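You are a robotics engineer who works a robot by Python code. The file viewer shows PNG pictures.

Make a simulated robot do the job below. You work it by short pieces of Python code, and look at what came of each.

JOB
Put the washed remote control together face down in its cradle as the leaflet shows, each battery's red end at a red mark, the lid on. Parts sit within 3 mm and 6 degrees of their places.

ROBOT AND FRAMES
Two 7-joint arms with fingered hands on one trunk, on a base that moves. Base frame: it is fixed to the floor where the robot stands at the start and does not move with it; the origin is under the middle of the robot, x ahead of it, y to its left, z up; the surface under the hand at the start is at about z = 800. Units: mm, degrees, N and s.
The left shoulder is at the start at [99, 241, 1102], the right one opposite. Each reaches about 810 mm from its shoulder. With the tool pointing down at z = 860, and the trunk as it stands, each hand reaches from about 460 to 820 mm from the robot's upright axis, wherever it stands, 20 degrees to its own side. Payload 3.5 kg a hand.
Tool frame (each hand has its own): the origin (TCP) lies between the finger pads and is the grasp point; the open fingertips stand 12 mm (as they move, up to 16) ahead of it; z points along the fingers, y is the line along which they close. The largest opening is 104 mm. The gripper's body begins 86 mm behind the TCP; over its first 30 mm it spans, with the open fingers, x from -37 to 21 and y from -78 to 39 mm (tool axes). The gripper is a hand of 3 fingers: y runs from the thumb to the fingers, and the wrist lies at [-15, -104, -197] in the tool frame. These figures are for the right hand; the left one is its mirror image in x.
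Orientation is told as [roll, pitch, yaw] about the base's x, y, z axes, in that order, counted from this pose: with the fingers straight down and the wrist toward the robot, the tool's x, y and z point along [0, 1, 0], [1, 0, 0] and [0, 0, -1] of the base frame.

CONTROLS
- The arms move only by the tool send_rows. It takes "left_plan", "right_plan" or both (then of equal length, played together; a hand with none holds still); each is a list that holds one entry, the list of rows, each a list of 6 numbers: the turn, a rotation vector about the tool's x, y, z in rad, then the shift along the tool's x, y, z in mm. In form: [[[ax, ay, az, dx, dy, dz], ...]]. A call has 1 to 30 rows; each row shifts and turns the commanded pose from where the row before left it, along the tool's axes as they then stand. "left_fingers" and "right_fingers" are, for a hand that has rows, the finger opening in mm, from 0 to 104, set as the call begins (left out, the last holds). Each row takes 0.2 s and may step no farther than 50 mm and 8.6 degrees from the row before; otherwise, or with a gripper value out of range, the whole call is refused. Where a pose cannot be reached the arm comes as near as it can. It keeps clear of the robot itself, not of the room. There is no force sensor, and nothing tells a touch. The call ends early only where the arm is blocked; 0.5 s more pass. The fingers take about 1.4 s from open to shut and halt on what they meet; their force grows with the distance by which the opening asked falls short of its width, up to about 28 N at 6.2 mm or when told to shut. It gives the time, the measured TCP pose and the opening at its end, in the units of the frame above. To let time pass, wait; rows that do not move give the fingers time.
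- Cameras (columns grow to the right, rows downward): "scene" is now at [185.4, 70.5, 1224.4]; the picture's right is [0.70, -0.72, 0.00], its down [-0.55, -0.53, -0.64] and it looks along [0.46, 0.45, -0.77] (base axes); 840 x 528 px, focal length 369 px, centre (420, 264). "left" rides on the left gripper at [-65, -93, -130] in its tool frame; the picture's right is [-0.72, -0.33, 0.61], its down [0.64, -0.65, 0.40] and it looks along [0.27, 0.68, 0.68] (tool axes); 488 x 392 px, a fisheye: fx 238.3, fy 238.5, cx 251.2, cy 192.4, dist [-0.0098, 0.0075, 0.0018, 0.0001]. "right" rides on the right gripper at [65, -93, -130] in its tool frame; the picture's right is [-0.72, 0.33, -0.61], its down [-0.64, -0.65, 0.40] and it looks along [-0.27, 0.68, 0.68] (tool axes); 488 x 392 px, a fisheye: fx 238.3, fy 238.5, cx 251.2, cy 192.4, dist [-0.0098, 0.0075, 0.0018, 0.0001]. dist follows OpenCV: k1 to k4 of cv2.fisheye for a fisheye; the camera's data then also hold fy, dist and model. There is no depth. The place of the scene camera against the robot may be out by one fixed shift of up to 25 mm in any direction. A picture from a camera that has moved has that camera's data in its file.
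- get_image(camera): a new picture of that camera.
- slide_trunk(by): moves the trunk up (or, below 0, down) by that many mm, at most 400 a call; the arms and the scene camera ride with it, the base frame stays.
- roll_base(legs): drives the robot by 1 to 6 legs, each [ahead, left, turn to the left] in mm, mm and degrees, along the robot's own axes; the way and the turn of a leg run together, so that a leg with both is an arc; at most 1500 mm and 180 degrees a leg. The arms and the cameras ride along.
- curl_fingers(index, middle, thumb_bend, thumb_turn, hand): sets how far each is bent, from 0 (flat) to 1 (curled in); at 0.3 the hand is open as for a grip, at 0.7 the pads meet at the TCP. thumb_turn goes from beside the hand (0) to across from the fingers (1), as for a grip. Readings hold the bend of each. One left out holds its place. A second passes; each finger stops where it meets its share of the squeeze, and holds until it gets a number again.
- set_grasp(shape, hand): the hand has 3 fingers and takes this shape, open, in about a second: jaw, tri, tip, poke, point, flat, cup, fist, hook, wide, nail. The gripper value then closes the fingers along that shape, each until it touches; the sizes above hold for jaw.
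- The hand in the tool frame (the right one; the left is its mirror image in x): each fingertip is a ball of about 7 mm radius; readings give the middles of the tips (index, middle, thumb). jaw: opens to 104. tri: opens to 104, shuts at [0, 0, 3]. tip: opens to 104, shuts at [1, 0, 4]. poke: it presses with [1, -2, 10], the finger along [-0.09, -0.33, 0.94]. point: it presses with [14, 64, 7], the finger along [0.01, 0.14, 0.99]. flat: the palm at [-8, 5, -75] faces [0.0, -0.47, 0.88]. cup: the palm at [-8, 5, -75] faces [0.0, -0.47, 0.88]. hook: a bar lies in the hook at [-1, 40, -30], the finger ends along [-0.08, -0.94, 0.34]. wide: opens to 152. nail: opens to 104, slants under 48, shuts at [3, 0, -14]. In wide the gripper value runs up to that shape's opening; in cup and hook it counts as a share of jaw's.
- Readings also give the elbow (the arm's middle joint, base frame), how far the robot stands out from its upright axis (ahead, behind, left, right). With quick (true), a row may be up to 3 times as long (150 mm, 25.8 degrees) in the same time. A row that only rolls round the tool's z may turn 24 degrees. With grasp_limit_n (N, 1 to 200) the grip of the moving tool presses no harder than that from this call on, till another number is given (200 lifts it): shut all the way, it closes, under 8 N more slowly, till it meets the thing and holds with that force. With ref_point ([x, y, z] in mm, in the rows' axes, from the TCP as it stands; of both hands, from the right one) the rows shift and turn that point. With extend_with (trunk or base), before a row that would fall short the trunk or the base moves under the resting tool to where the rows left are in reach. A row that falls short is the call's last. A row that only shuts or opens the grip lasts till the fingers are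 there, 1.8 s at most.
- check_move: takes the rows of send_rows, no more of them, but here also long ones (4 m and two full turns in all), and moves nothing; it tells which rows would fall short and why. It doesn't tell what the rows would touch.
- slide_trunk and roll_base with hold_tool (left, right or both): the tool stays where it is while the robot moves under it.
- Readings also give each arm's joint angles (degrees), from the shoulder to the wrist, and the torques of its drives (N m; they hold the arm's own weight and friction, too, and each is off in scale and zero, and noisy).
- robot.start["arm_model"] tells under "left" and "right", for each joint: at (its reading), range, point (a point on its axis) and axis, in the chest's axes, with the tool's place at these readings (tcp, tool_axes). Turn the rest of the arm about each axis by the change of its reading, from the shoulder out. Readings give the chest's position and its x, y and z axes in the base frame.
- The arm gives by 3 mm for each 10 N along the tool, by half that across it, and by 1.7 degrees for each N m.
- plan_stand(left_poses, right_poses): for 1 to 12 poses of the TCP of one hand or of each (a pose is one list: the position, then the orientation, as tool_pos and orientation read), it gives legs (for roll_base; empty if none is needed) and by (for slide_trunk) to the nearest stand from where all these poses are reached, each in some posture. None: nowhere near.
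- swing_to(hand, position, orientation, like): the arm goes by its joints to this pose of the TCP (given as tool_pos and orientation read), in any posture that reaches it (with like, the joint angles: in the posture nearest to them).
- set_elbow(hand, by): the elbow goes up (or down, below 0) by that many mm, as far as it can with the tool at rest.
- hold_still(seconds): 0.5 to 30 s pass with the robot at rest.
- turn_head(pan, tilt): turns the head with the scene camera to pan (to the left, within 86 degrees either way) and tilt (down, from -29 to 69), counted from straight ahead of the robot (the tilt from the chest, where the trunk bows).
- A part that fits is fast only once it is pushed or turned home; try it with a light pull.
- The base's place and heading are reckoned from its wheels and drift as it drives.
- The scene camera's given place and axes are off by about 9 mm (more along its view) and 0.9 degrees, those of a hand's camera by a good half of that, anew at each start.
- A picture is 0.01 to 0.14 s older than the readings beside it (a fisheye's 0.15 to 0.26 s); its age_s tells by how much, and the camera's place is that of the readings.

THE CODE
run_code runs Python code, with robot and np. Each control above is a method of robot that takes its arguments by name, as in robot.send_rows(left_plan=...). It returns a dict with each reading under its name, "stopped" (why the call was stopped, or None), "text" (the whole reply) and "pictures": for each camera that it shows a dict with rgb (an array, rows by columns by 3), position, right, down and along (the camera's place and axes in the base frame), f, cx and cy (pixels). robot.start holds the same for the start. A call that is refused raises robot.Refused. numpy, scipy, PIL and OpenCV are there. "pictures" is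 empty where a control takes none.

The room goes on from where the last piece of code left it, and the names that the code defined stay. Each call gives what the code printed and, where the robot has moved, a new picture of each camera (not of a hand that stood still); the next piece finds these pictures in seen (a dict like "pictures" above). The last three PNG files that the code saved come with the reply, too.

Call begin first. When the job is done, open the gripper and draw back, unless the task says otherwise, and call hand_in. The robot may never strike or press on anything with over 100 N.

Request:
begin()

```text
The code runs in /workdir/runs/start0.
time: 0.0
left_tool_pos: [340.4, 386.5, 1086.8]
left_orientation: [0.0, 0.0, 0.1]
left_width: 103.6
left_shape: jaw
left_bend: [0.3, 0.3, 0.3, 0.97]
left_fingertips: [[-6.3, 58.6, 3.3], [11.8, 59.0, 3.5], [0.5, -59.0, 1.7]]
left_joint angles: [21.0, 79.1, 49.3, 134.2, 97.2, -111.0, 38.6]
left_joint torques: [3.06, 9.27, 2.57, -2.55, -0.36, 0.46, 0.19]
left_elbow: [121.1, 541.1, 1068.7]
right_tool_pos: [403.6, 73.0, 1129.4]
right_orientation: [0.0, 0.0, 0.0]
right_width: 103.7
right_shape: jaw
right_bend: [0.3, 0.3, 0.3, 0.97]
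right_fingertips: [[5.5, 57.2, 3.5], [-11.3, 59.2, 4.3], [0.2, -59.0, 3.0]]
right_joint angles: [128.8, -2.5, -67.9, 98.0, -98.6, 113.5, -83.4]
right_joint torques: [10.5, 0.23, 4.62, -2.38, -0.6, -0.03, 0.05]
right_elbow: [362.9, -203.3, 1239.3]
trunk travel left (down, up): [-200.0, 554.0]
robot x, y, heading: [0.3, -1.3, -0.2]
stands out: [479.0, 240.0, 610.0, 299.0]
chest position: [79.1, -0.7, 1106.5]
chest axes: [[0.9752, 0.0, -0.2213], [0.0, 1.0, 0.0], [0.2213, 0.0, 0.9752]]
head pan, tilt: [44.1, 50.0]
at 0 s; pictures: scene, right, left
```

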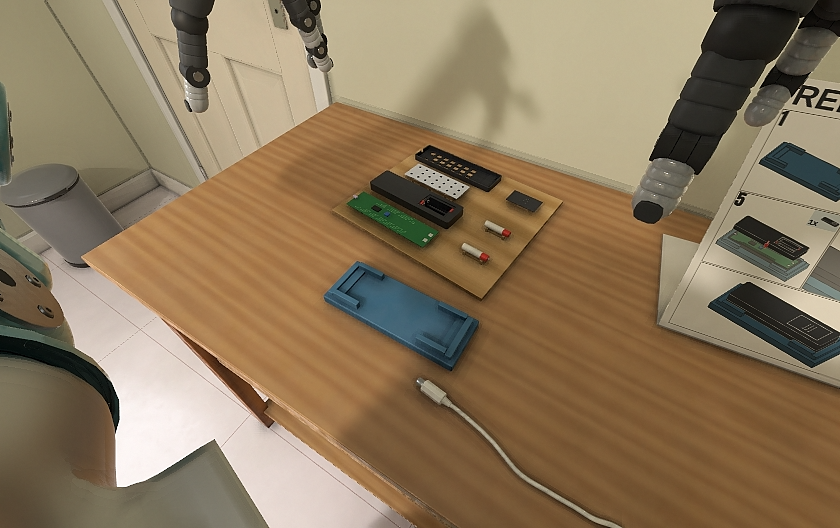

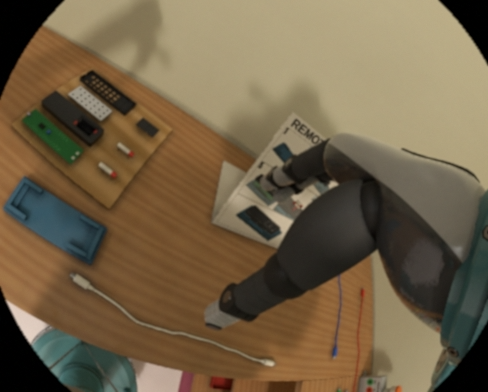

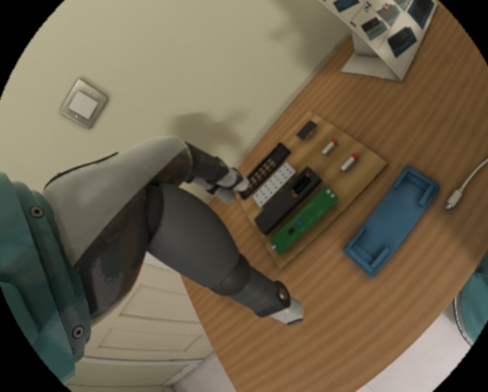

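```python
import json
print({k:v for k,v in robot.start.items() if k not in('pictures','text')})
for c,p in robot.start['pictures'].items():
    print(c,{k:v for k,v in p.items() if k!='rgb'})
r=robot.turn_head(pan=0,tilt=40)
print(r['text'])
```

```text
{'stopped': None, 'time': 0.0, 'left_tool_pos': [340.4, 386.5, 1086.8], 'left_orientation': [0.0, 0.0, 0.1], 'left_width': 103.6, 'left_shape': 'jaw', 'left_bend': [0.3, 0.3, 0.3, 0.97], 'left_fingertips': [[-6.3, 58.6, 3.3], [11.8, 59.0, 3.5], [0.5, -59.0, 1.7]], 'left_joint angles': [21.0, 79.1, 49.3, 134.2, 97.2, -111.0, 38.6], 'left_joint torques': [3.06, 9.27, 2.57, -2.55, -0.36, 0.46, 0.19], 'left_elbow': [121.1, 541.1, 1068.7], 'right_tool_pos': [403.6, 73.0, 1129.4], 'right_orientation': [0.0, 0.0, 0.0], 'right_width': 103.7, 'right_shape': 'jaw', 'right_bend': [0.3, 0.3, 0.3, 0.97], 'right_fingertips': [[5.5, 57.2, 3.5], [-11.3, 59.2, 4.3], [0.2, -59.0, 3.0]], 'right_joint angles': [128.8, -2.5, -67.9, 98.0, -98.6, 113.5, -83.4], 'right_joint torques': [10.5, 0.23, 4.62, -2.38, -0.6, -0.03, 0.05], 'right_elbow': [362.9, -203.3, 1239.3], 'trunk travel left (down, up)': [-200.0, 554.0], 'robot x, y, heading': [0.3, -1.3, -0.2], 'stands out': [479.0, 240.0, 610.0, 299.0], 'chest position': [79.1, -0.7, 1106.5], 'chest axes': [[0.9752, 0.0, -0.2213], [0.0, 1.0, 0.0], [0.2213, 0.0, 0.9752]], 'head pan, tilt': [44.1, 50.0], 'arm_model': {'left': {'at': [21.03, 79.13, 49.28, 134.22, 97.24, -110.97, 38.6], 'range': [[-66.0, 170.0], [-23.0, 147.0], [-147.0, 147.0], [2.0, 144.0], [-164.0, 164.0], [-115.0, 115.0], [-172.0, 172.0]], 'point': [[20.0, 173.5, 0.0], [20.0, 240.5, 0.0], [26.1, 329.4, -15.9], [50.2, 540.8, -26.4], [76.1, 512.0, 58.8], [113.5, 401.7, 208.1], [155.5, 401.7, 172.6]], 'axis': [[0.0, -1.0, 0.0], [0.9334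, 0.0, 0.3589], [-0.0677, -0.9821, 0.176], [0.9373, -0.123, -0.3261], [-0.1978, 0.5825, -0.7884], [-0.4028, -0.7815, -0.4764], [-0.7636, 0.0, 0.6456]], 'slides': [False, False, False, False, False, False, False], 'tcp': [259.1, 386.6, 38.8], 'tool_axes': [[0.0, 1.0, 0.0], [0.9752, 0.0, 0.2213], [0.2213, 0.0, -0.9752]]}, 'right': {'at': [128.78, -2.54, -67.94, 97.97, -98.56, 113.54, -83.38], 'range': [[-66.0, 170.0], [-23.0, 147.0], [-147.0, 147.0], [2.0, 144.0], [-164.0, 164.0], [-115.0, 115.0], [-172.0, 172.0]], 'point': [[20.0, -173.5, 0.0], [20.0, -240.5, 0.0], [90.5, -236.5, 56.6], [247.2, -200.5, 196.4], [235.1, -114.5, 231.1], [164.5, 58.0, 264.7], [206.5, 58.0, 229.2]], 'axis': [[0.0, -1.0, 0.0], [0.6264, 0.0, -0.7795], [0.7788, 0.0443, 0.6258], [-0.5675, -0.3752, 0.7329], [-0.3727, 0.9108, 0.1777], [-0.6416, -0.1145, -0.7585], [0.7635, 0.0, -0.6458]], 'slides': [False, False, False, False, False, False, False], 'tcp': [310.0, 73.1, 95.5], 'tool_axes': [[0.0006, 1.0, 0.0006], [0.9753, -0.0007, 0.2211], [0.2211, 0.0005, -0.9753]]}}}
scene {'position': array([ 185.4,   70.5, 1224.4]), 'right': array([ 0.6963, -0.7178,  0.    ]), 'down': array([-0.5498, -0.5333, -0.6429]), 'along': array([ 0.4615,  0.4477, -0.7659]), 'f': 369.2, 'cx': 420.0, 'cy': 264.0, 'age_s': 0.08}
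right {'position': array([ 310.3,  137.4, 1260.5]), 'right': array([ 0.3267, -0.7183,  0.6143]), 'down': array([-0.6523, -0.6417, -0.4034]), 'along': array([ 0.6839, -0.2689, -0.6782]), 'f': 238.3, 'cx': 251.2, 'cy': 192.4, 'fy': 238.5, 'dist': array([-0.0098,  0.0075,  0.0018,  0.0001]), 'model': 'fisheye', 'age_s': 0.212}
left {'position': array([ 248.6,  322.5, 1215.8]), 'right': array([-0.3249, -0.7198, -0.6135]), 'down': array([-0.6521,  0.6403, -0.4059]), 'along': array([ 0.685 ,  0.2683, -0.6774]), 'f': 238.3, 'cx': 251.2, 'cy': 192.4, 'fy': 238.5, 'dist': array([-0.0098,  0.0075,  0.0018,  0.0001]), 'model': 'fisheye', 'age_s': 0.197}
time: 1.5
left_tool_pos: [340.4, 386.5, 1086.8]
left_orientation: [0.0, 0.0, 0.1]
left_width: 103.6
left_shape: jaw
left_bend: [0.3, 0.3, 0.3, 0.97]
left_fingertips: [[-6.3, 58.6, 3.3], [11.8, 59.0, 3.5], [0.5, -59.0, 1.7]]
left_joint angles: [21.0, 79.1, 49.3, 134.2, 97.2, -111.0, 38.6]
left_joint torques: [3.01, 9.24, 2.46, -2.6, -0.38, 0.49, 0.21]
left_elbow: [121.1, 541.1, 1068.7]
right_tool_pos: [403.6, 73.0, 1129.4]
right_orientation: [0.0, 0.0, 0.0]
right_width: 103.7
right_shape: jaw
right_bend: [0.3, 0.3, 0.3, 0.97]
right_fingertips: [[5.5, 57.2, 3.5], [-11.3, 59.2, 4.3], [0.2, -59.0, 3.0]]
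right_joint angles: [128.8, -2.5, -67.9, 98.0, -98.6, 113.5, -83.4]
right_joint torques: [10.29, 0.23, 4.65, -2.35, -0.61, 0.02, 0.04]
right_elbow: [362.9, -203.3, 1239.3]
trunk travel left (down, up): [-200.0, 554.0]
robot x, y, heading: [0.3, -1.3, -0.2]
stands out: [479.0, 240.0, 610.0, 299.0]
chest position: [79.1, -0.7, 1106.5]
chest axes: [[0.9752, 0.0, -0.2213], [0.0, 1.0, 0.0], [0.2213, 0.0, 0.9752]]
head pan, tilt: [-0.1, 40.1]
at 2 s; pictures: scene
```

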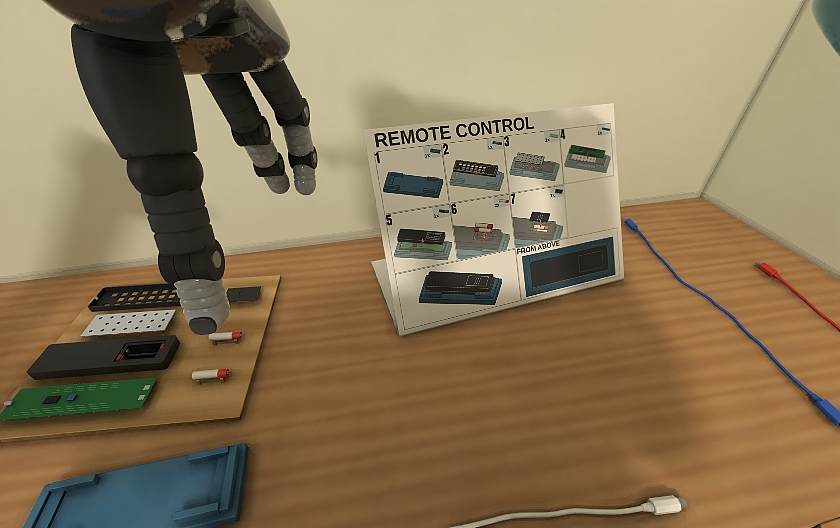

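```python
from PIL import Image
import cv2
def crop(p,box,s,name):
    im=p['rgb'] if isinstance(p,dict) else p
    x0,y0,x1,y1=box
    c=cv2.resize(np.ascontiguousarray(im[y0:y1,x0:x1]),None,fx=s,fy=s,interpolation=cv2.INTER_CUBIC)
    Image.fromarray(c).save(name)
S1=seen['scene']
crop(S1,(360,95,635,340),5,'leaf.png')
S0=robot.start['pictures']['scene']
crop(S0,(310,130,580,380),5,'parts.png')
print({k:v for k,v in S1.items() if k!='rgb'})
```

```text
{'position': array([ 2.265e+02, -2.000e-01,  1.243e+03]), 'right': array([-0.0012, -1.    ,  0.    ]), 'down': array([-0.644 ,  0.0008, -0.765 ]), 'along': array([ 0.765 , -0.0009, -0.644 ]), 'f': 369.2, 'cx': 420.0, 'cy': 264.0, 'age_s': 0.097}
at 2 s; pictures: leaf.png, parts.png
```

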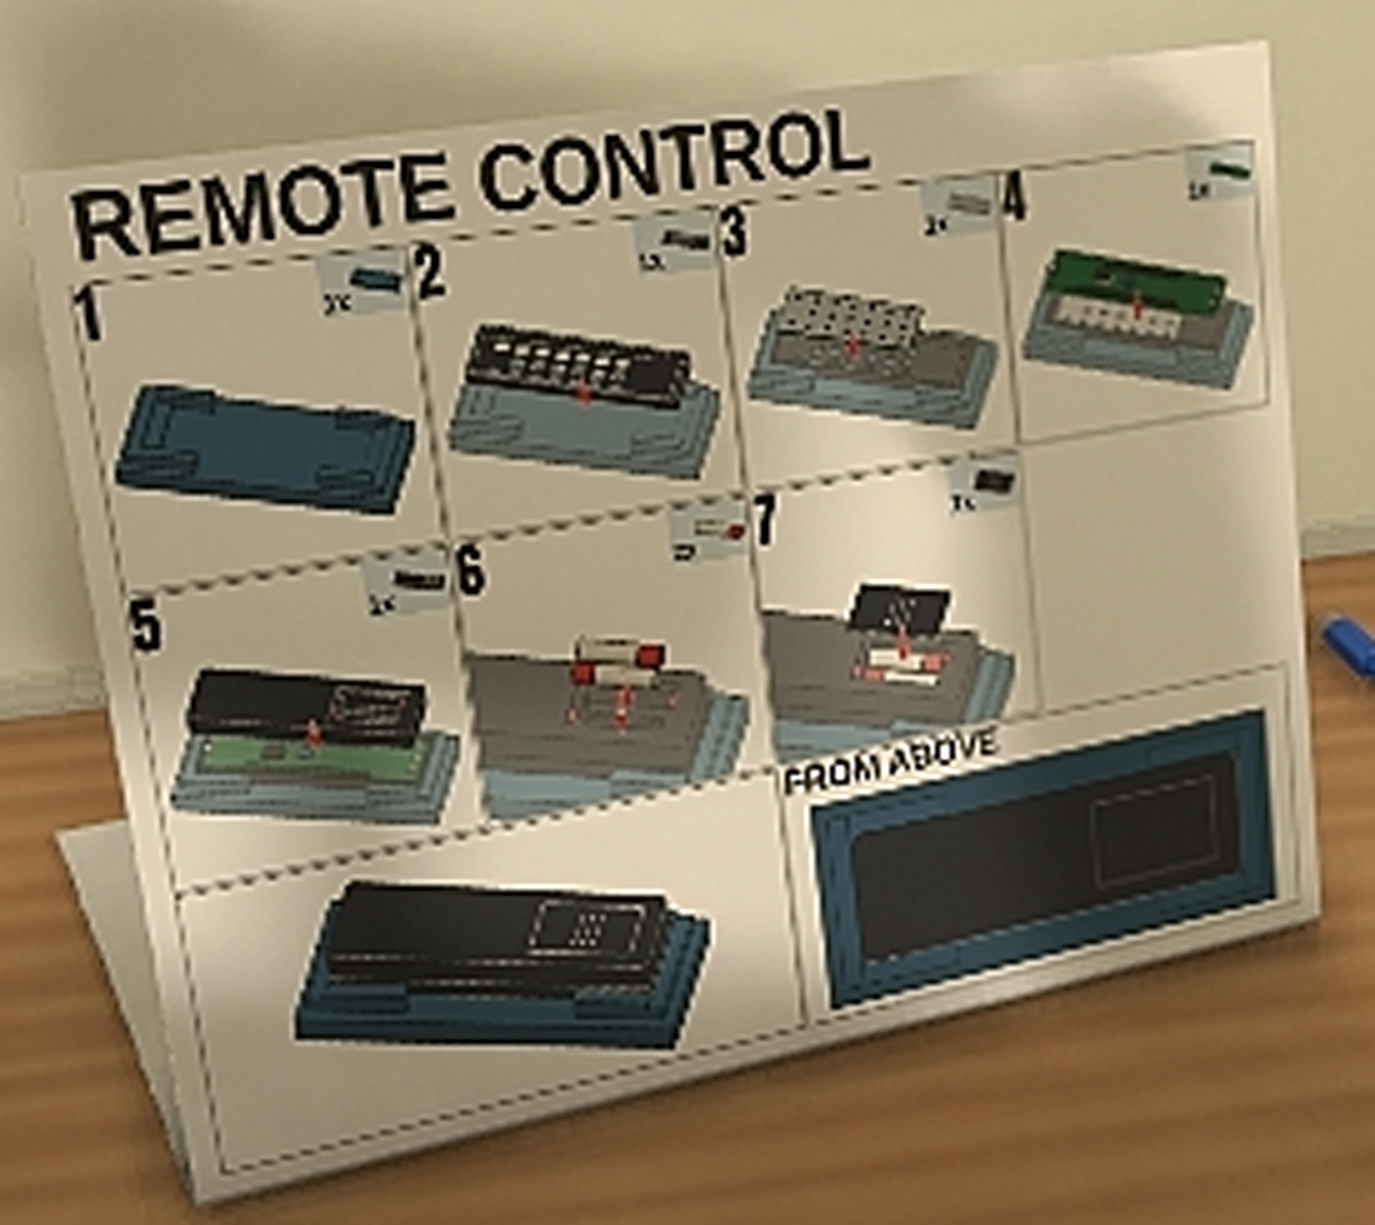

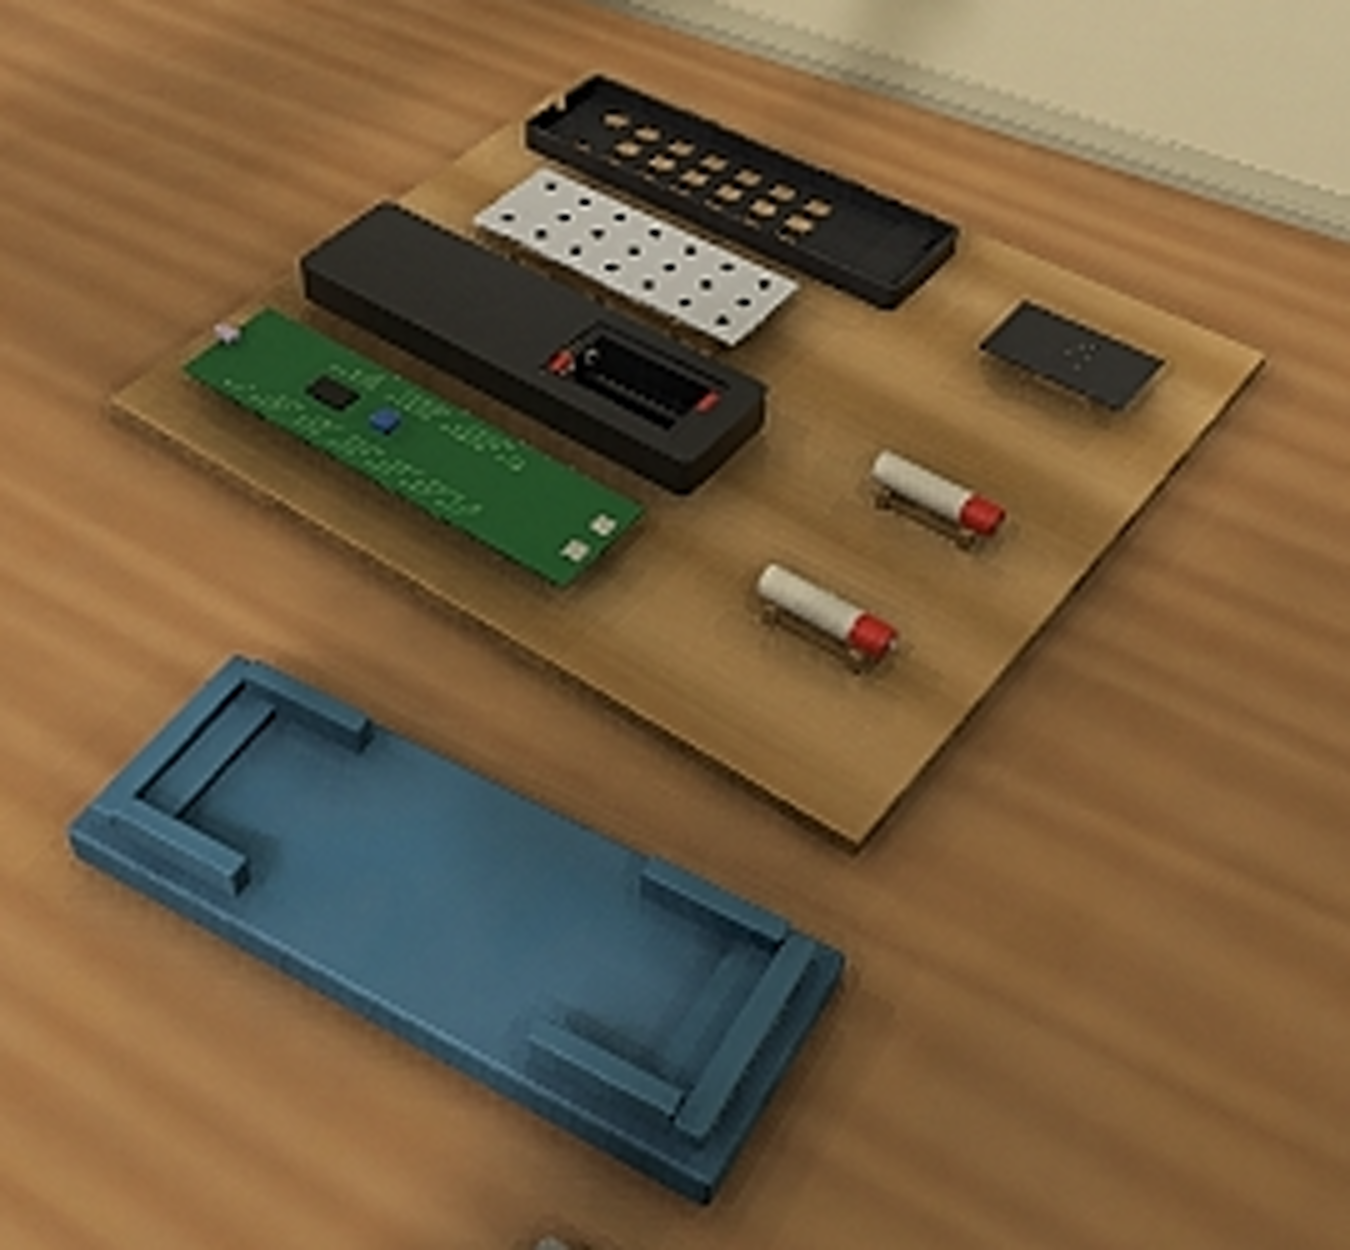

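```python
from scipy.spatial.transform import Rotation as Rot
np.set_printoptions(precision=1,suppress=True)
def camR(p): return np.array([p['right'],p['down'],p['along']],float).T
def ray(p,u,v):
    if p.get('model')=='fisheye':
        K=np.array([[p['f'],0,p['cx']],[0,p['fy'],p['cy']],[0,0,1.]])
        x=(u-p['cx'])/p['f']; y=(v-p['cy'])/p['fy']; td=np.hypot(x,y); th=td; k=p['dist']
        for _ in range(10):
            th=td/(1+k[0]*th**2+k[1]*th**4+k[2]*th**6+k[3]*th**8)
        d=np.array([x/td*np.sin(th),y/td*np.sin(th),np.cos(th)]) if td>1e-9 else np.array([0,0,1.])
    else:
        d=np.array([(u-p['cx'])/p['f'],(v-p['cy'])/p['f'],1.])
    d=camR(p)@d
    return np.array(p['position'],float),d/np.linalg.norm(d)
def onz(p,u,v,z):
    o,d=ray(p,u,v); return o+d*(z-o[2])/d[2]
def proj(p,P):
    P=np.asarray(P,float); q=(P-np.array(p['position']))@camR(p)
    if p.get('model')=='fisheye':
        r=np.hypot(q[...,0],q[...,1]); th=np.arctan2(r,q[...,2]); k=p['dist']
        td=th*(1+k[0]*th**2+k[1]*th**4+k[2]*th**6+k[3]*th**8); s=td/np.maximum(r,1e-9)
        return np.stack([p['cx']+p['f']*q[...,0]*s,p['cy']+p['fy']*q[...,1]*s],-1)
    return np.stack([p['cx']+p['f']*q[...,0]/q[...,2],p['cy']+p['f']*q[...,1]/q[...,2]],-1)
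def tri(obs):
    A=np.zeros((3,3));b=np.zeros(3)
    for p,u,v in obs:
        o,d=ray(p,u,v);M=np.eye(3)-np.outer(d,d);A+=M;b+=M@o
    X=np.linalg.solve(A,b)
    return X,[np.round(proj(p,X)-[u,v],1) for p,u,v in obs]
def ortho(p,x0,x1,y0,y1,z,s=4,name=None,grid=0):
    # picture up = +x, left = +y
    xs=np.arange(x1,x0,-1/s); ys=np.arange(y1,y0,-1/s)
    X,Y=np.meshgrid(xs,ys,indexing='ij')
    uv=proj(p,np.stack([X,Y,np.full_like(X,z)],-1)).astype(np.float32)
    im=cv2.remap(np.ascontiguousarray(p['rgb']),uv[...,0],uv[...,1],cv2.INTER_CUBIC)
    if grid:
        for x in np.arange(np.ceil(x0/grid)*grid,x1,grid):
            r=int(round((x1-x)*s)); cv2.line(im,(0,r),(12,r),(255,255,0),1); cv2.putText(im,str(int(x)),(14,r+4),0,0.4,(255,255,0),1)
        for y in np.arange(np.ceil(y0/grid)*grid,y1,grid):
            c=int(round((y1-y)*s)); cv2.line(im,(c,0),(c,12),(255,255,0),1); cv2.putText(im,str(int(y)),(c-12,24),0,0.4,(255,255,0),1)
    if name: Image.fromarray(im).save(name)
    return im
ortho(S0,200,700,0,600,805,2,'o.png',50)
for n,(u,v) in dict(tl=(82,257),tf=(335,102),wall=(640,193)).items(): print(n,onz(S0,u,v,800))
for n,(u,v) in dict(l1=(400,335),l2=(624,279),wall=(700,196)).items(): print(n,onz(S1,u,v,800))
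```

```text
tl [ 92.2 698.3 800. ]
tf [661.2 813.5 800. ]
wall [834.4 151.5 800. ]
l1 [585.6  29.7 800. ]
l2 [ 710.9 -363.4  800. ]
wall [1003.8 -668.9  800. ]
at 2 s; pictures: o.png
```

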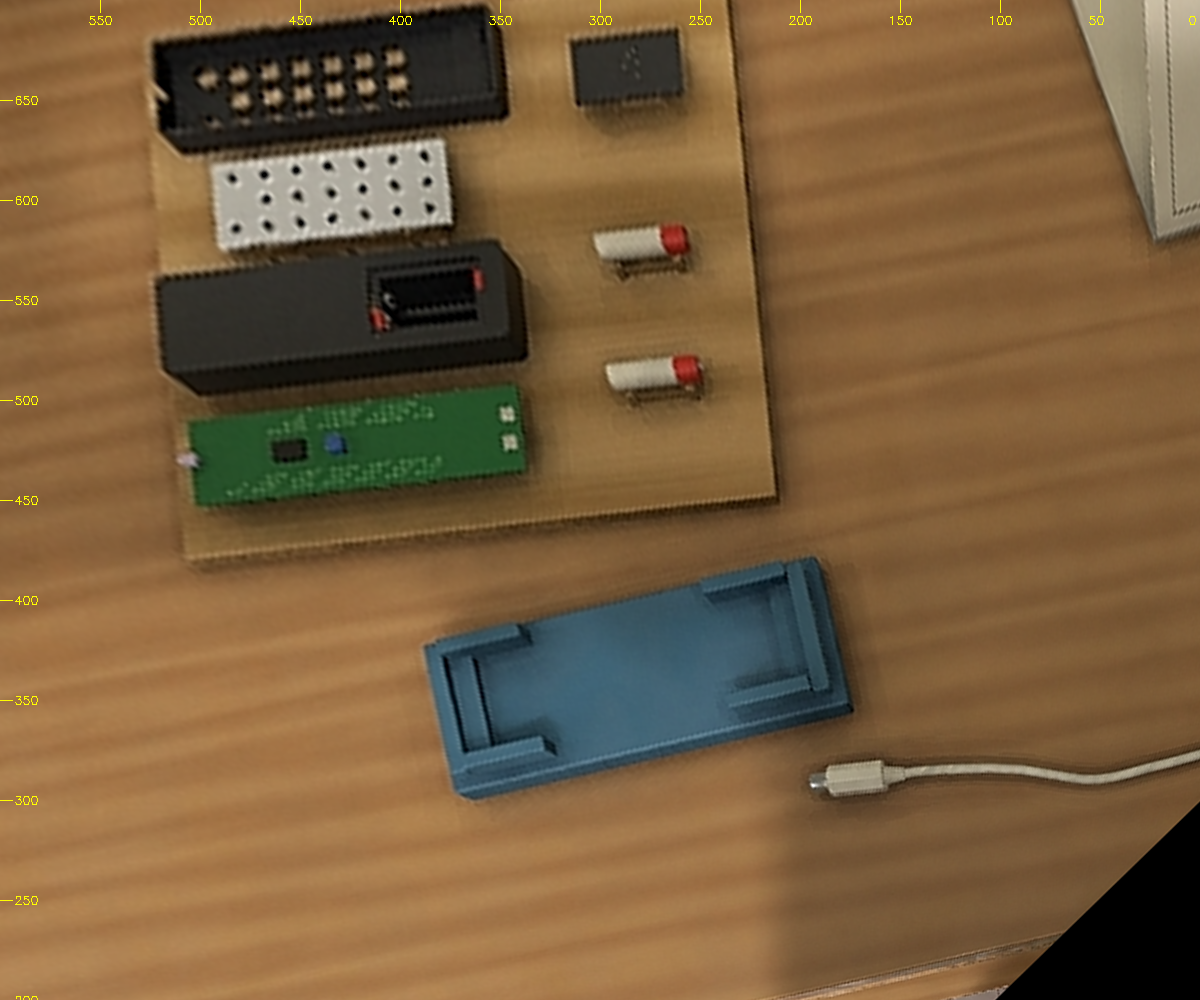

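```python
R0=np.array([[0,1,0],[1,0,0],[0,0,-1.]]).T
def o2R(o): return Rot.from_euler('xyz',o,degrees=True).as_matrix()@R0
def R2o(R): return Rot.from_matrix(R@R0.T).as_euler('xyz',degrees=True)
ST=dict(r)
def upd(r):
    for k,v in r.items():
        if k not in('pictures','text'): ST[k]=v
    if r.get('stopped'): print('STOPPED:',r['stopped'])
    return r
def pose(h): return np.array(ST[h+'_tool_pos'],float),o2R(ST[h+'_orientation'])
def mkrows(p0,Ra,p1,Rb,step=40,astep=7,nmin=1):
    rv=Rot.from_matrix(Ra.T@Rb).as_rotvec()
    n=int(max(nmin,np.ceil(np.linalg.norm(p1-p0)/step),np.ceil(np.degrees(np.linalg.norm(rv))/astep)))
    rows=[];R=Ra.copy()
    for i in range(n):
        rows.append([float(x) for x in list(rv/n)+list(R.T@((p1-p0)/n))]); R=R@Rot.from_rotvec(rv/n).as_matrix()
    return rows
def show(h):
    print(h,'t',ST['time'],'pos',ST[h+'_tool_pos'],'ori',ST[h+'_orientation'],'w',ST[h+'_width'],'q',ST[h+'_joint angles'])
def chk(h,p,o):
    p0,Ra=pose(h); rows=mkrows(p0,Ra,np.array(p,float),o2R(o),step=60,astep=12)
    return robot.check_move(**{h+'_plan':[rows]})
AM=robot.start['arm_model']
def fk(h,q,ch=None,full=False):
    m=AM[h]; R=np.eye(3); t=np.zeros(3); pts=[];axs=[]
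    for i in range(7):
        a=np.array(m['axis'][i]);a=a/np.linalg.norm(a);pt=np.array(m['point'][i])
        pts.append(R@pt+t);axs.append(R@a)
        Ri=Rot.from_rotvec(a*np.radians(q[i]-m['at'][i])).as_matrix()
        t=t+R@(pt-Ri@pt); R=R@Ri
    cp,cR=ch if ch else (np.array(ST['chest position']),np.array(ST['chest axes']).T)
    P=cp+cR@(R@np.array(m['tcp'])+t); RR=cR@R@np.array(m['tool_axes']).T
    if full: return P,RR,[cp+cR@x for x in pts],[cR@x for x in axs]
    return P,RR
print(fk('left',ST['left_joint angles']))
poses=[[650,430,820,0,0,6],[470,420,815,0,0,6],[505,272,820,0,0,6],[655,285,820,0,0,6],[360,280,820,0,0,12.5],[370,240,840,0,0,12.5],[360,280,890,0,0,12.5]]
print(robot.plan_stand(left_poses=poses)['text'])
for p in poses+[[370,240,840,0,0,-167.5]]:
    print(p,chk('left',p[:3],p[3:])['text'])
```

```text
(array([ 340.4,  386.1, 1086.9]), array([[-0.,  1., -0.],
       [ 1.,  0., -0.],
       [-0., -0., -1.]]))
legs: [[0.0, 225.0, 0.0]]
by: 0.0
[650, 430, 820, 0, 0, 6] every row is in reach
left fingertips at the last pose, as now bent (base frame): [[709.0, 429.0, 817.0], [708.0, 446.0, 816.0], [592.0, 423.0, 818.0]]
[470, 420, 815, 0, 0, 6] every row is in reach
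left fingertips at the last pose, as now bent (base frame): [[529.0, 420.0, 812.0], [528.0, 437.0, 811.0], [412.0, 414.0, 813.0]]
[505, 272, 820, 0, 0, 6] every row is in reach
left fingertips at the last pose, as now bent (base frame): [[564.0, 272.0, 817.0], [563.0, 289.0, 816.0], [447.0, 266.0, 818.0]]
[655, 285, 820, 0, 0, 6] every row is in reach
left fingertips at the last pose, as now bent (base frame): [[714.0, 284.0, 817.0], [713.0, 301.0, 816.0], [597.0, 278.0, 818.0]]
[360, 280, 820, 0, 0, 12.5] left hand would fall short: row 2, 3, 4, 5 (row 2: joint 4 at its end (1 is at the shoulder); short by 59.0 mm and 2.0 degrees; the last pose is in reach with the trunk moved by 100.0 mm; with extend_with the robot looks for a place from which the rows are in reach)
left fingertips at the last pose, as now bent (base frame): [[418.0, 287.0, 817.0], [416.0, 303.0, 816.0], [303.0, 267.0, 818.0]]
[370, 240, 840, 0, 0, 12.5] left hand would fall short: row 2, 3, 4, 5 (row 2: joint 4 at its end (1 is at the shoulder); short by 59.0 mm and 2.0 degrees; the last pose is in reach with the trunk moved by 100.0 mm; with extend_with the robot looks for a place from which the rows are in reach)
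left fingertips at the last pose, as now bent (base frame): [[428.0, 247.0, 837.0], [425.0, 264.0, 836.0], [313.0, 227.0, 838.0]]
[360, 280, 890, 0, 0, 12.5] left hand would fall short: row 2, 3, 4 (row 2: joint 4 at its end (1 is at the shoulder); short by 57.0 mm and 4.0 degrees; the last pose is in reach with the trunk moved by 150.0 mm; with extend_with the robot looks for a place from which the rows are in reach)
left fingertips at the last pose, as now bent (base frame): [[418.0, 287.0, 887.0], [416.0, 303.0, 886.0], [303.0, 267.0, 888.0]]
[370, 240, 840, 0, 0, -167.5] every row is in reach
left fingertips at the last pose, as now bent (base frame): [[312.0, 234.0, 837.0], [315.0, 217.0, 836.0], [428.0, 253.0, 838.0]]
at 2 s; pictures: scene
```

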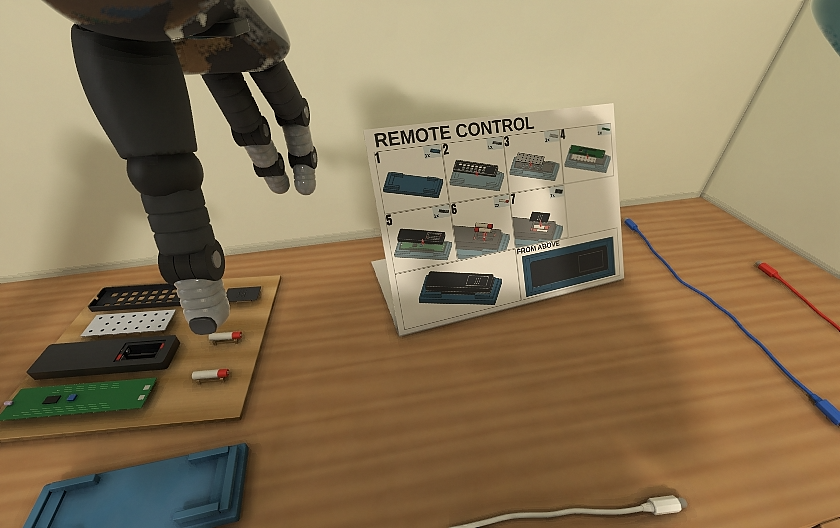

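```python
r=upd(robot.turn_head(pan=70,tilt=69)); Image.fromarray(r['pictures']['scene']['rgb']).save('a.png'); Sa=r['pictures']['scene']
r=upd(robot.turn_head(pan=-30,tilt=69)); Image.fromarray(r['pictures']['scene']['rgb']).save('b.png'); Sb=r['pictures']['scene']
from scipy.optimize import least_squares
def ik(h,p,R,q0,ch=None,margin=3):
    rg=np.array(AM[h]['range']); lo=rg[:,0]+margin; hi=rg[:,1]-margin
    q0=np.clip(q0,lo+1e-3,hi-1e-3)
    def f(q):
        P,RR=fk(h,q,ch)
        return np.r_[P-p,200*Rot.from_matrix(RR@R.T).as_rotvec(),0.01*(q-q0)]
    s=least_squares(f,q0,bounds=(lo,hi),max_nfev=40)
    return s.x,np.linalg.norm(s.fun[:6])
import time
t=time.time()
for p in poses:
    q,e=ik('left',np.array(p[:3],float),o2R(p[3:]),np.array(ST['left_joint angles'])); print(p,q,round(e,1))
print(time.time()-t)
```

```text
Traceback (most recent call last):
  File "code5", line 2, in <module>
    r=upd(robot.turn_head(pan=70,tilt=69)); Image.fromarray(r['pictures']['scene']['rgb']).save('a.png'); Sa=r['pictures']['scene']
                                                            ~~~~~~~~~~~~~^^^^^^^^^
KeyError: 'scene'
at 3 s; pictures: scene
```

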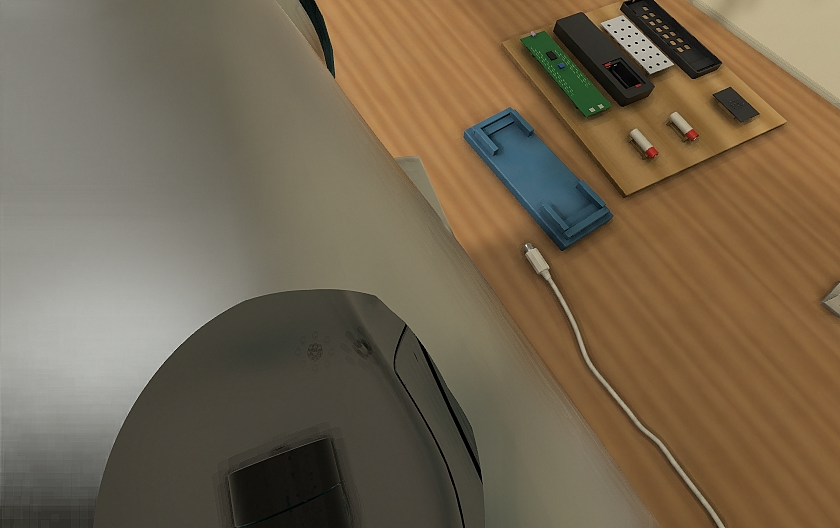

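```python
def img(c):
    r=robot.get_image(camera=c); upd(r); return r['pictures'][c]
upd(robot.turn_head(pan=80,tilt=30)); Sa=img('scene'); Image.fromarray(Sa['rgb']).save('a.png')
upd(robot.turn_head(pan=10,tilt=69)); Sb=img('scene')
from scipy.optimize import least_squares
def ik(h,p,R,q0,ch=None,margin=3):
    rg=np.array(AM[h]['range']); lo=rg[:,0]+margin; hi=rg[:,1]-margin
    q0=np.clip(q0,lo+1e-3,hi-1e-3)
    def f(q):
        P,RR=fk(h,q,ch)
        return np.r_[P-p,200*Rot.from_matrix(RR@R.T).as_rotvec(),0.01*(q-q0)]
    s=least_squares(f,q0,bounds=(lo,hi),max_nfev=40)
    return s.x,np.linalg.norm(s.fun[:6])
import time
t=time.time()
for p in poses:
    q,e=ik('left',np.array(p[:3],float),o2R(p[3:]),np.array(ST['left_joint angles'])); print(p,q,round(e,1))
print(time.time()-t)
```

```text
[650, 430, 820, 0, 0, 6] [ 53.5  38.6 -13.8  75.6  36.5 -74.2   7.4] 0.0
[470, 420, 815, 0, 0, 6] [  4.7  56.7  11.9 121.1  45.6 -74.7  26.2] 0.0
[505, 272, 820, 0, 0, 6] [ 37.5  48.9 -28.4 126.1  30.7 -89.4  49.1] 0.0
[655, 285, 820, 0, 0, 6] [ 54.8  27.6 -24.3  86.7  24.2 -82.2  25.3] 0.0
[360, 280, 820, 0, 0, 12.5] [ 32.6  69.2 -34.2 141.   42.7 -87.5  69.8] 54.0
[370, 240, 840, 0, 0, 12.5] [  44.3   49.5  -39.1  141.    37.8 -112.    70.2] 53.3
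[360, 280, 890, 0, 0, 12.5] [ 53.4  69.5 -34.  141.   63.1 -99.6  69.1] 61.9
1.2836577892303467
at 7 s; pictures: scene, a.png
```

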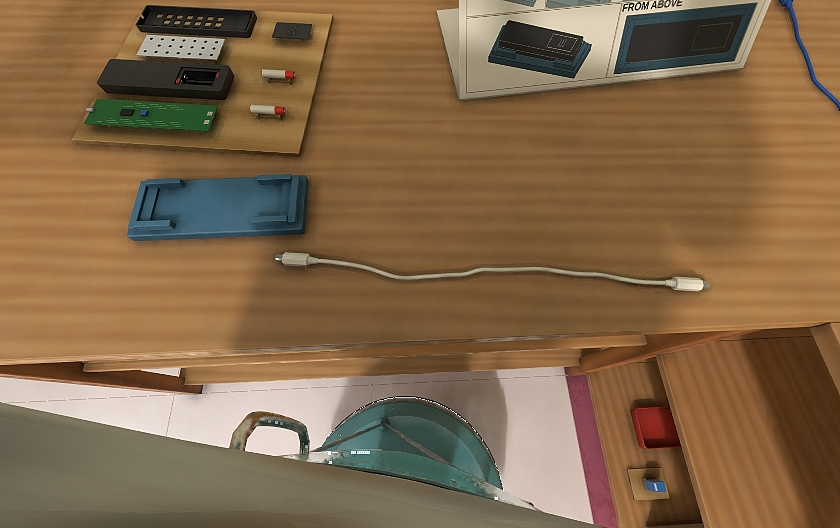

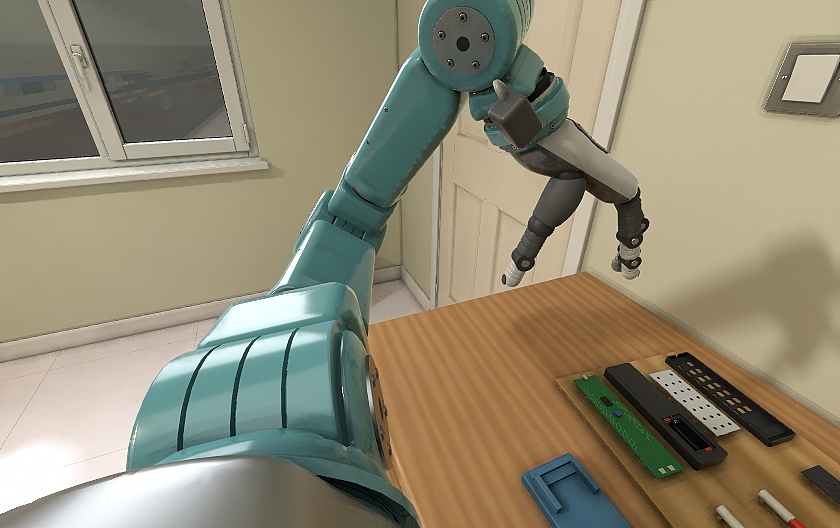

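```python
def rod(a,t):
    K=np.array([[0,-a[2],a[1]],[a[2],0,-a[0]],[-a[1],a[0],0]]); return np.eye(3)+np.sin(t)*K+(1-np.cos(t))*K@K
AMn={h:dict(ax=[np.array(a)/np.linalg.norm(a) for a in AM[h]['axis']],pt=[np.array(p) for p in AM[h]['point']],at=np.array(AM[h]['at']),tcp=np.array(AM[h]['tcp']),ta=np.array(AM[h]['tool_axes']).T,rg=np.array(AM[h]['range'])) for h in('left','right')}
def fkf(h,q,ch):
    m=AMn[h];R=ch[1];t=ch[0];pts=[];axs=[]
    for i in range(7):
        pts.append(R@m['pt'][i]+t);axs.append(R@m['ax'][i])
        Ri=rod(m['ax'][i],np.radians(q[i]-m['at'][i])); t=t+R@(m['pt'][i]-Ri@m['pt'][i]);R=R@Ri
    return t+R@m['tcp'],R@m['ta'],np.array(pts),np.array(axs)
def ikf(h,p,R,q0,ch,it=40):
    rg=AMn[h]['rg'];q=np.array(q0,float);mid=rg.mean(1);half=(rg[:,1]-rg[:,0])/2
    for k in range(it):
        P,RR,pts,axs=fkf(h,q,ch)
        e=np.r_[p-P,200*Rot.from_matrix(R@RR.T).as_rotvec()]
        J=np.r_[np.cross(axs,P-pts).T,200*axs.T]
        Jp=J.T@np.linalg.inv(J@J.T+100*np.eye(6))
        g=-((q-mid)/half)**5*0.3*(k<it-6)
        dq=Jp@e+(np.eye(7)-Jp@J)@g
        dq*=min(1,0.4/np.abs(dq).max())
        q=np.clip(q+np.degrees(dq),rg[:,0],rg[:,1])
    return q,np.linalg.norm(e),np.min(np.minimum(q-rg[:,0],rg[:,1]-q))
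def chest(x,y,hd,dz=0):
    Rz=Rot.from_euler('z',hd,degrees=True).as_matrix()
    return np.array([x,y,dz])+Rz@np.array([79,0,1106.5]),Rz@np.array(robot.start['chest axes']).T
PS=[[650,430,815,0,0,6],[650,430,880,0,0,6],[655,285,815,0,0,6],[360,280,820,0,0,12.5],[360,280,890,0,0,12.5],[370,240,890,0,0,12.5],[370,240,835,0,0,-167.5]]
for st in [(-60,0,12),(-100,50,12),(-60,100,12),(-90,150,12),(-60,200,12),(-100,100,12),(-60,250,12),(-40,150,25),(-80,80,20)]:
    out=[]
    for p in PS:
        q,e,m=ikf('left',np.array(p[:3],float),o2R(p[3:]),[40,45,-20,100,30,-80,30] if p[5]>-90 else [60,50,-20,90,60,-80,-120],chest(*st))
        out.append((round(e),round(m),round(q[3])))
    print(st,out)
```

```text
(-60, 0, 12) [(11, 18, 20), (3, 10, 12), (0, 27, 34), (0, 10, 134), (0, 8, 136), (0, 10, 134), (0, 11, 76)]
(-100, 50, 12) [(42, 0, 2), (31, 23, 25), (30, 19, 25), (0, 20, 124), (0, 17, 127), (0, 21, 123), (0, 8, 57)]
(-60, 100, 12) [(0, 31, 35), (0, 33, 40), (0, 17, 31), (0, 13, 131), (0, 10, 134), (0, 16, 128), (0, 14, 71)]
(-90, 150, 12) [(14, 25, 27), (6, 15, 17), (29, 11, 27), (0, 12, 121), (0, 21, 123), (0, 23, 117), (0, 10, 52)]
(-60, 200, 12) [(0, 24, 39), (0, 26, 44), (56, 3, 20), (2, 0, 121), (0, 20, 124), (0, 22, 116), (0, 14, 58)]
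(-100, 100, 12) [(30, 23, 25), (23, 23, 25), (33, 14, 25), (0, 17, 122), (0, 19, 125), (0, 23, 120), (0, 9, 53)]
(-60, 250, 12) [(0, 19, 36), (0, 21, 41), (43, 0, 7), (14, 0, 114), (0, 22, 116), (0, 16, 107), (0, 5, 46)]
(-40, 150, 25) [(24, 12, 28), (17, 12, 29), (68, 0, 2), (0, 12, 118), (0, 23, 121), (0, 22, 114), (0, 3, 46)]
(-80, 80, 20) [(50, 21, 25), (42, 20, 25), (47, 10, 27), (0, 20, 120), (0, 22, 122), (0, 25, 117), (0, 6, 46)]
at 7 s; pictures: none, as the robot has not moved
```

```python
r=upd(robot.roll_base(legs=[[-55,95,0],[0,0,8]]))
print(r['text'])
upd(robot.turn_head(pan=28,tilt=55))
def move(h,p=None,o=None,R=None,w=None,step=40,astep=7,nmin=1,pad=0,**kw):
    p0,Ra=pose(h)
    p1=p0 if p is None else np.array(p,float)
    Rb=R if R is not None else (Ra if o is None else o2R(o))
    rows=mkrows(p0,Ra,p1,Rb,step,astep,nmin)+[[0.]*6]*pad
    for i in range(0,len(rows),30):
        a={h+'_plan':[rows[i:i+30]]}
        if w is not None: a[h+'_fingers']=w
        r=upd(robot.send_rows(**a,**kw))
        if r.get('stopped'): break
    return r
```

```text
time: 8.6
left_tool_pos: [226.2, 524.7, 1085.9]
left_orientation: [0.0, 0.0, 8.3]
left_width: 103.6
left_shape: jaw
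left_bend: [0.3, 0.3, 0.3, 0.97]
left_fingertips: [[-6.3, 58.6, 3.3], [11.8, 59.0, 3.5], [0.5, -59.0, 1.7]]
left_joint angles: [21.0, 79.1, 49.3, 134.2, 97.2, -111.0, 38.6]
left_joint torques: [2.68, 9.53, 2.54, -2.4, -0.38, 0.5, 0.2]
left_elbow: [-10.8, 647.0, 1070.8]
right_tool_pos: [332.5, 224.2, 1131.2]
right_orientation: [0.0, 0.1, 8.1]
right_width: 103.7
right_shape: jaw
right_bend: [0.3, 0.3, 0.3, 0.97]
right_fingertips: [[5.5, 57.2, 3.5], [-11.3, 59.2, 4.3], [0.2, -59.0, 3.0]]
right_joint angles: [128.8, -2.6, -67.9, 98.0, -98.6, 113.5, -83.4]
right_joint torques: [10.12, 0.73, 4.45, -2.2, -0.66, -0.05, 0.11]
right_elbow: [333.6, -53.7, 1245.6]
trunk travel left (down, up): [-200.0, 554.0]
robot x, y, heading: [-57.9, 95.7, 8.0]
stands out: [479.0, 240.0, 610.0, 299.0]
chest position: [24.8, 106.0, 1107.1]
chest axes: [[0.9652, 0.1394, -0.2211], [-0.143, 0.9897, -0.0001], [0.2188, 0.0317, 0.9753]]
head pan, tilt: [9.9, 68.7]
at 10 s; pictures: scene, right, left
```

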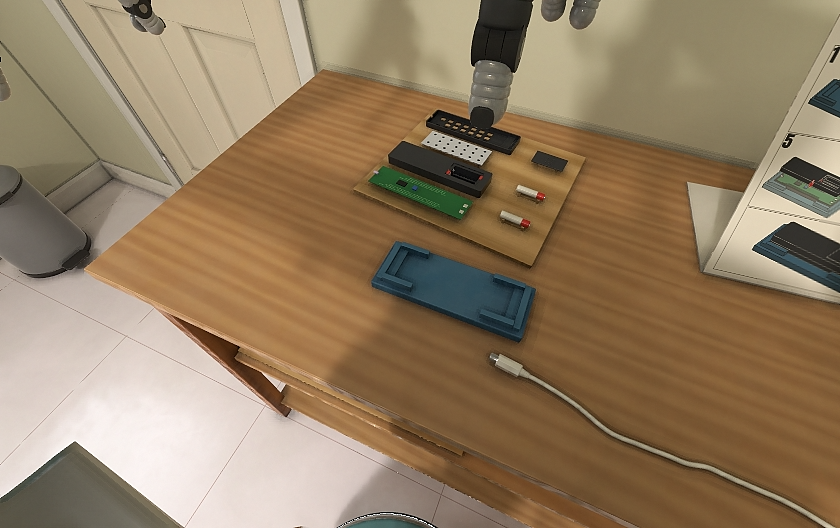

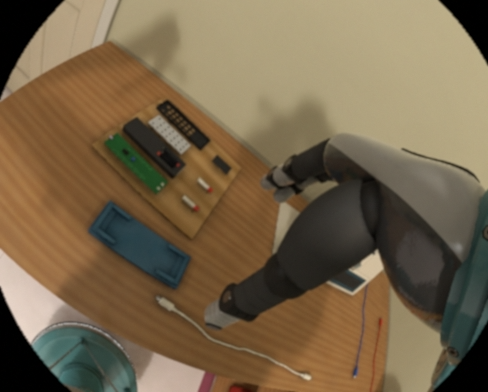

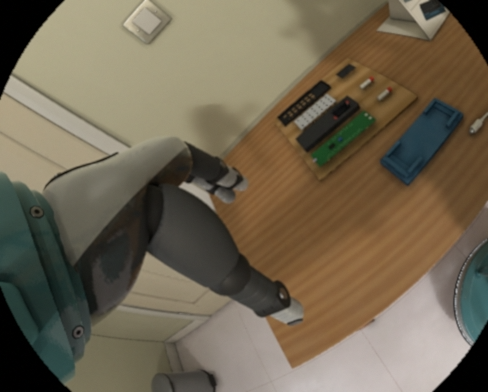

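```python
print(chk('right',[440,-170,1000],[0,-15,15])['text'])
print(chk('left',[420,380,950],[0,0,8])['text'])
```

```text
right hand would fall short: row 6, 7 (row 6: joint 4 at its end (1 is at the shoulder); short by 27.0 mm and 1.0 degrees; another posture of the arm reaches the last pose; with extend_with the robot looks for a place from which the rows are in reach)
right fingertips at the last pose, as now bent (base frame): [[495.0, -149.0, 1012.0], [501.0, -166.0, 1011.0], [387.0, -185.0, 982.0]]
every row is in reach
left fingertips at the last pose, as now bent (base frame): [[479.0, 383.0, 948.0], [478.0, 399.0, 947.0], [363.0, 372.0, 949.0]]
at 10 s; pictures: scene
```

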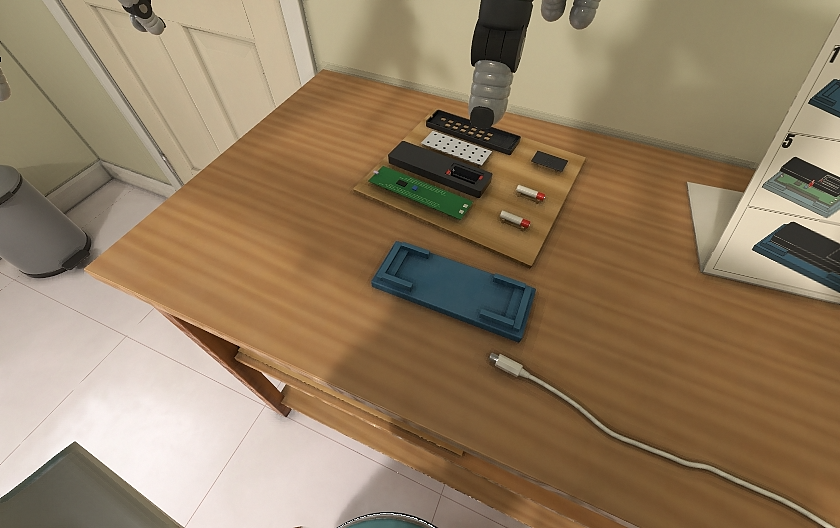

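```python
c=chk('right',[490,-210,960],[0,-10,10]); print(c['text'])
if 'every row' in c['text']:
    move('right',[490,-210,960],[0,-10,10]); show('right')
    P=img('right'); crop(P,(0,0,488,392),3,'a.png')
```

```text
every row is in reach
right fingertips at the last pose, as now bent (base frame): [[547.0, -194.0, 966.0], [552.0, -210.0, 966.0], [435.0, -220.0, 947.0]]
right t 12.9 pos [493.1, -210.2, 958.6] ori [0.0, -10.3, 10.3] w 103.7 q [108.4, 91.1, -88.2, 127.7, -115.2, 57.9, -137.9]
at 13 s; pictures: scene, right, a.png
```

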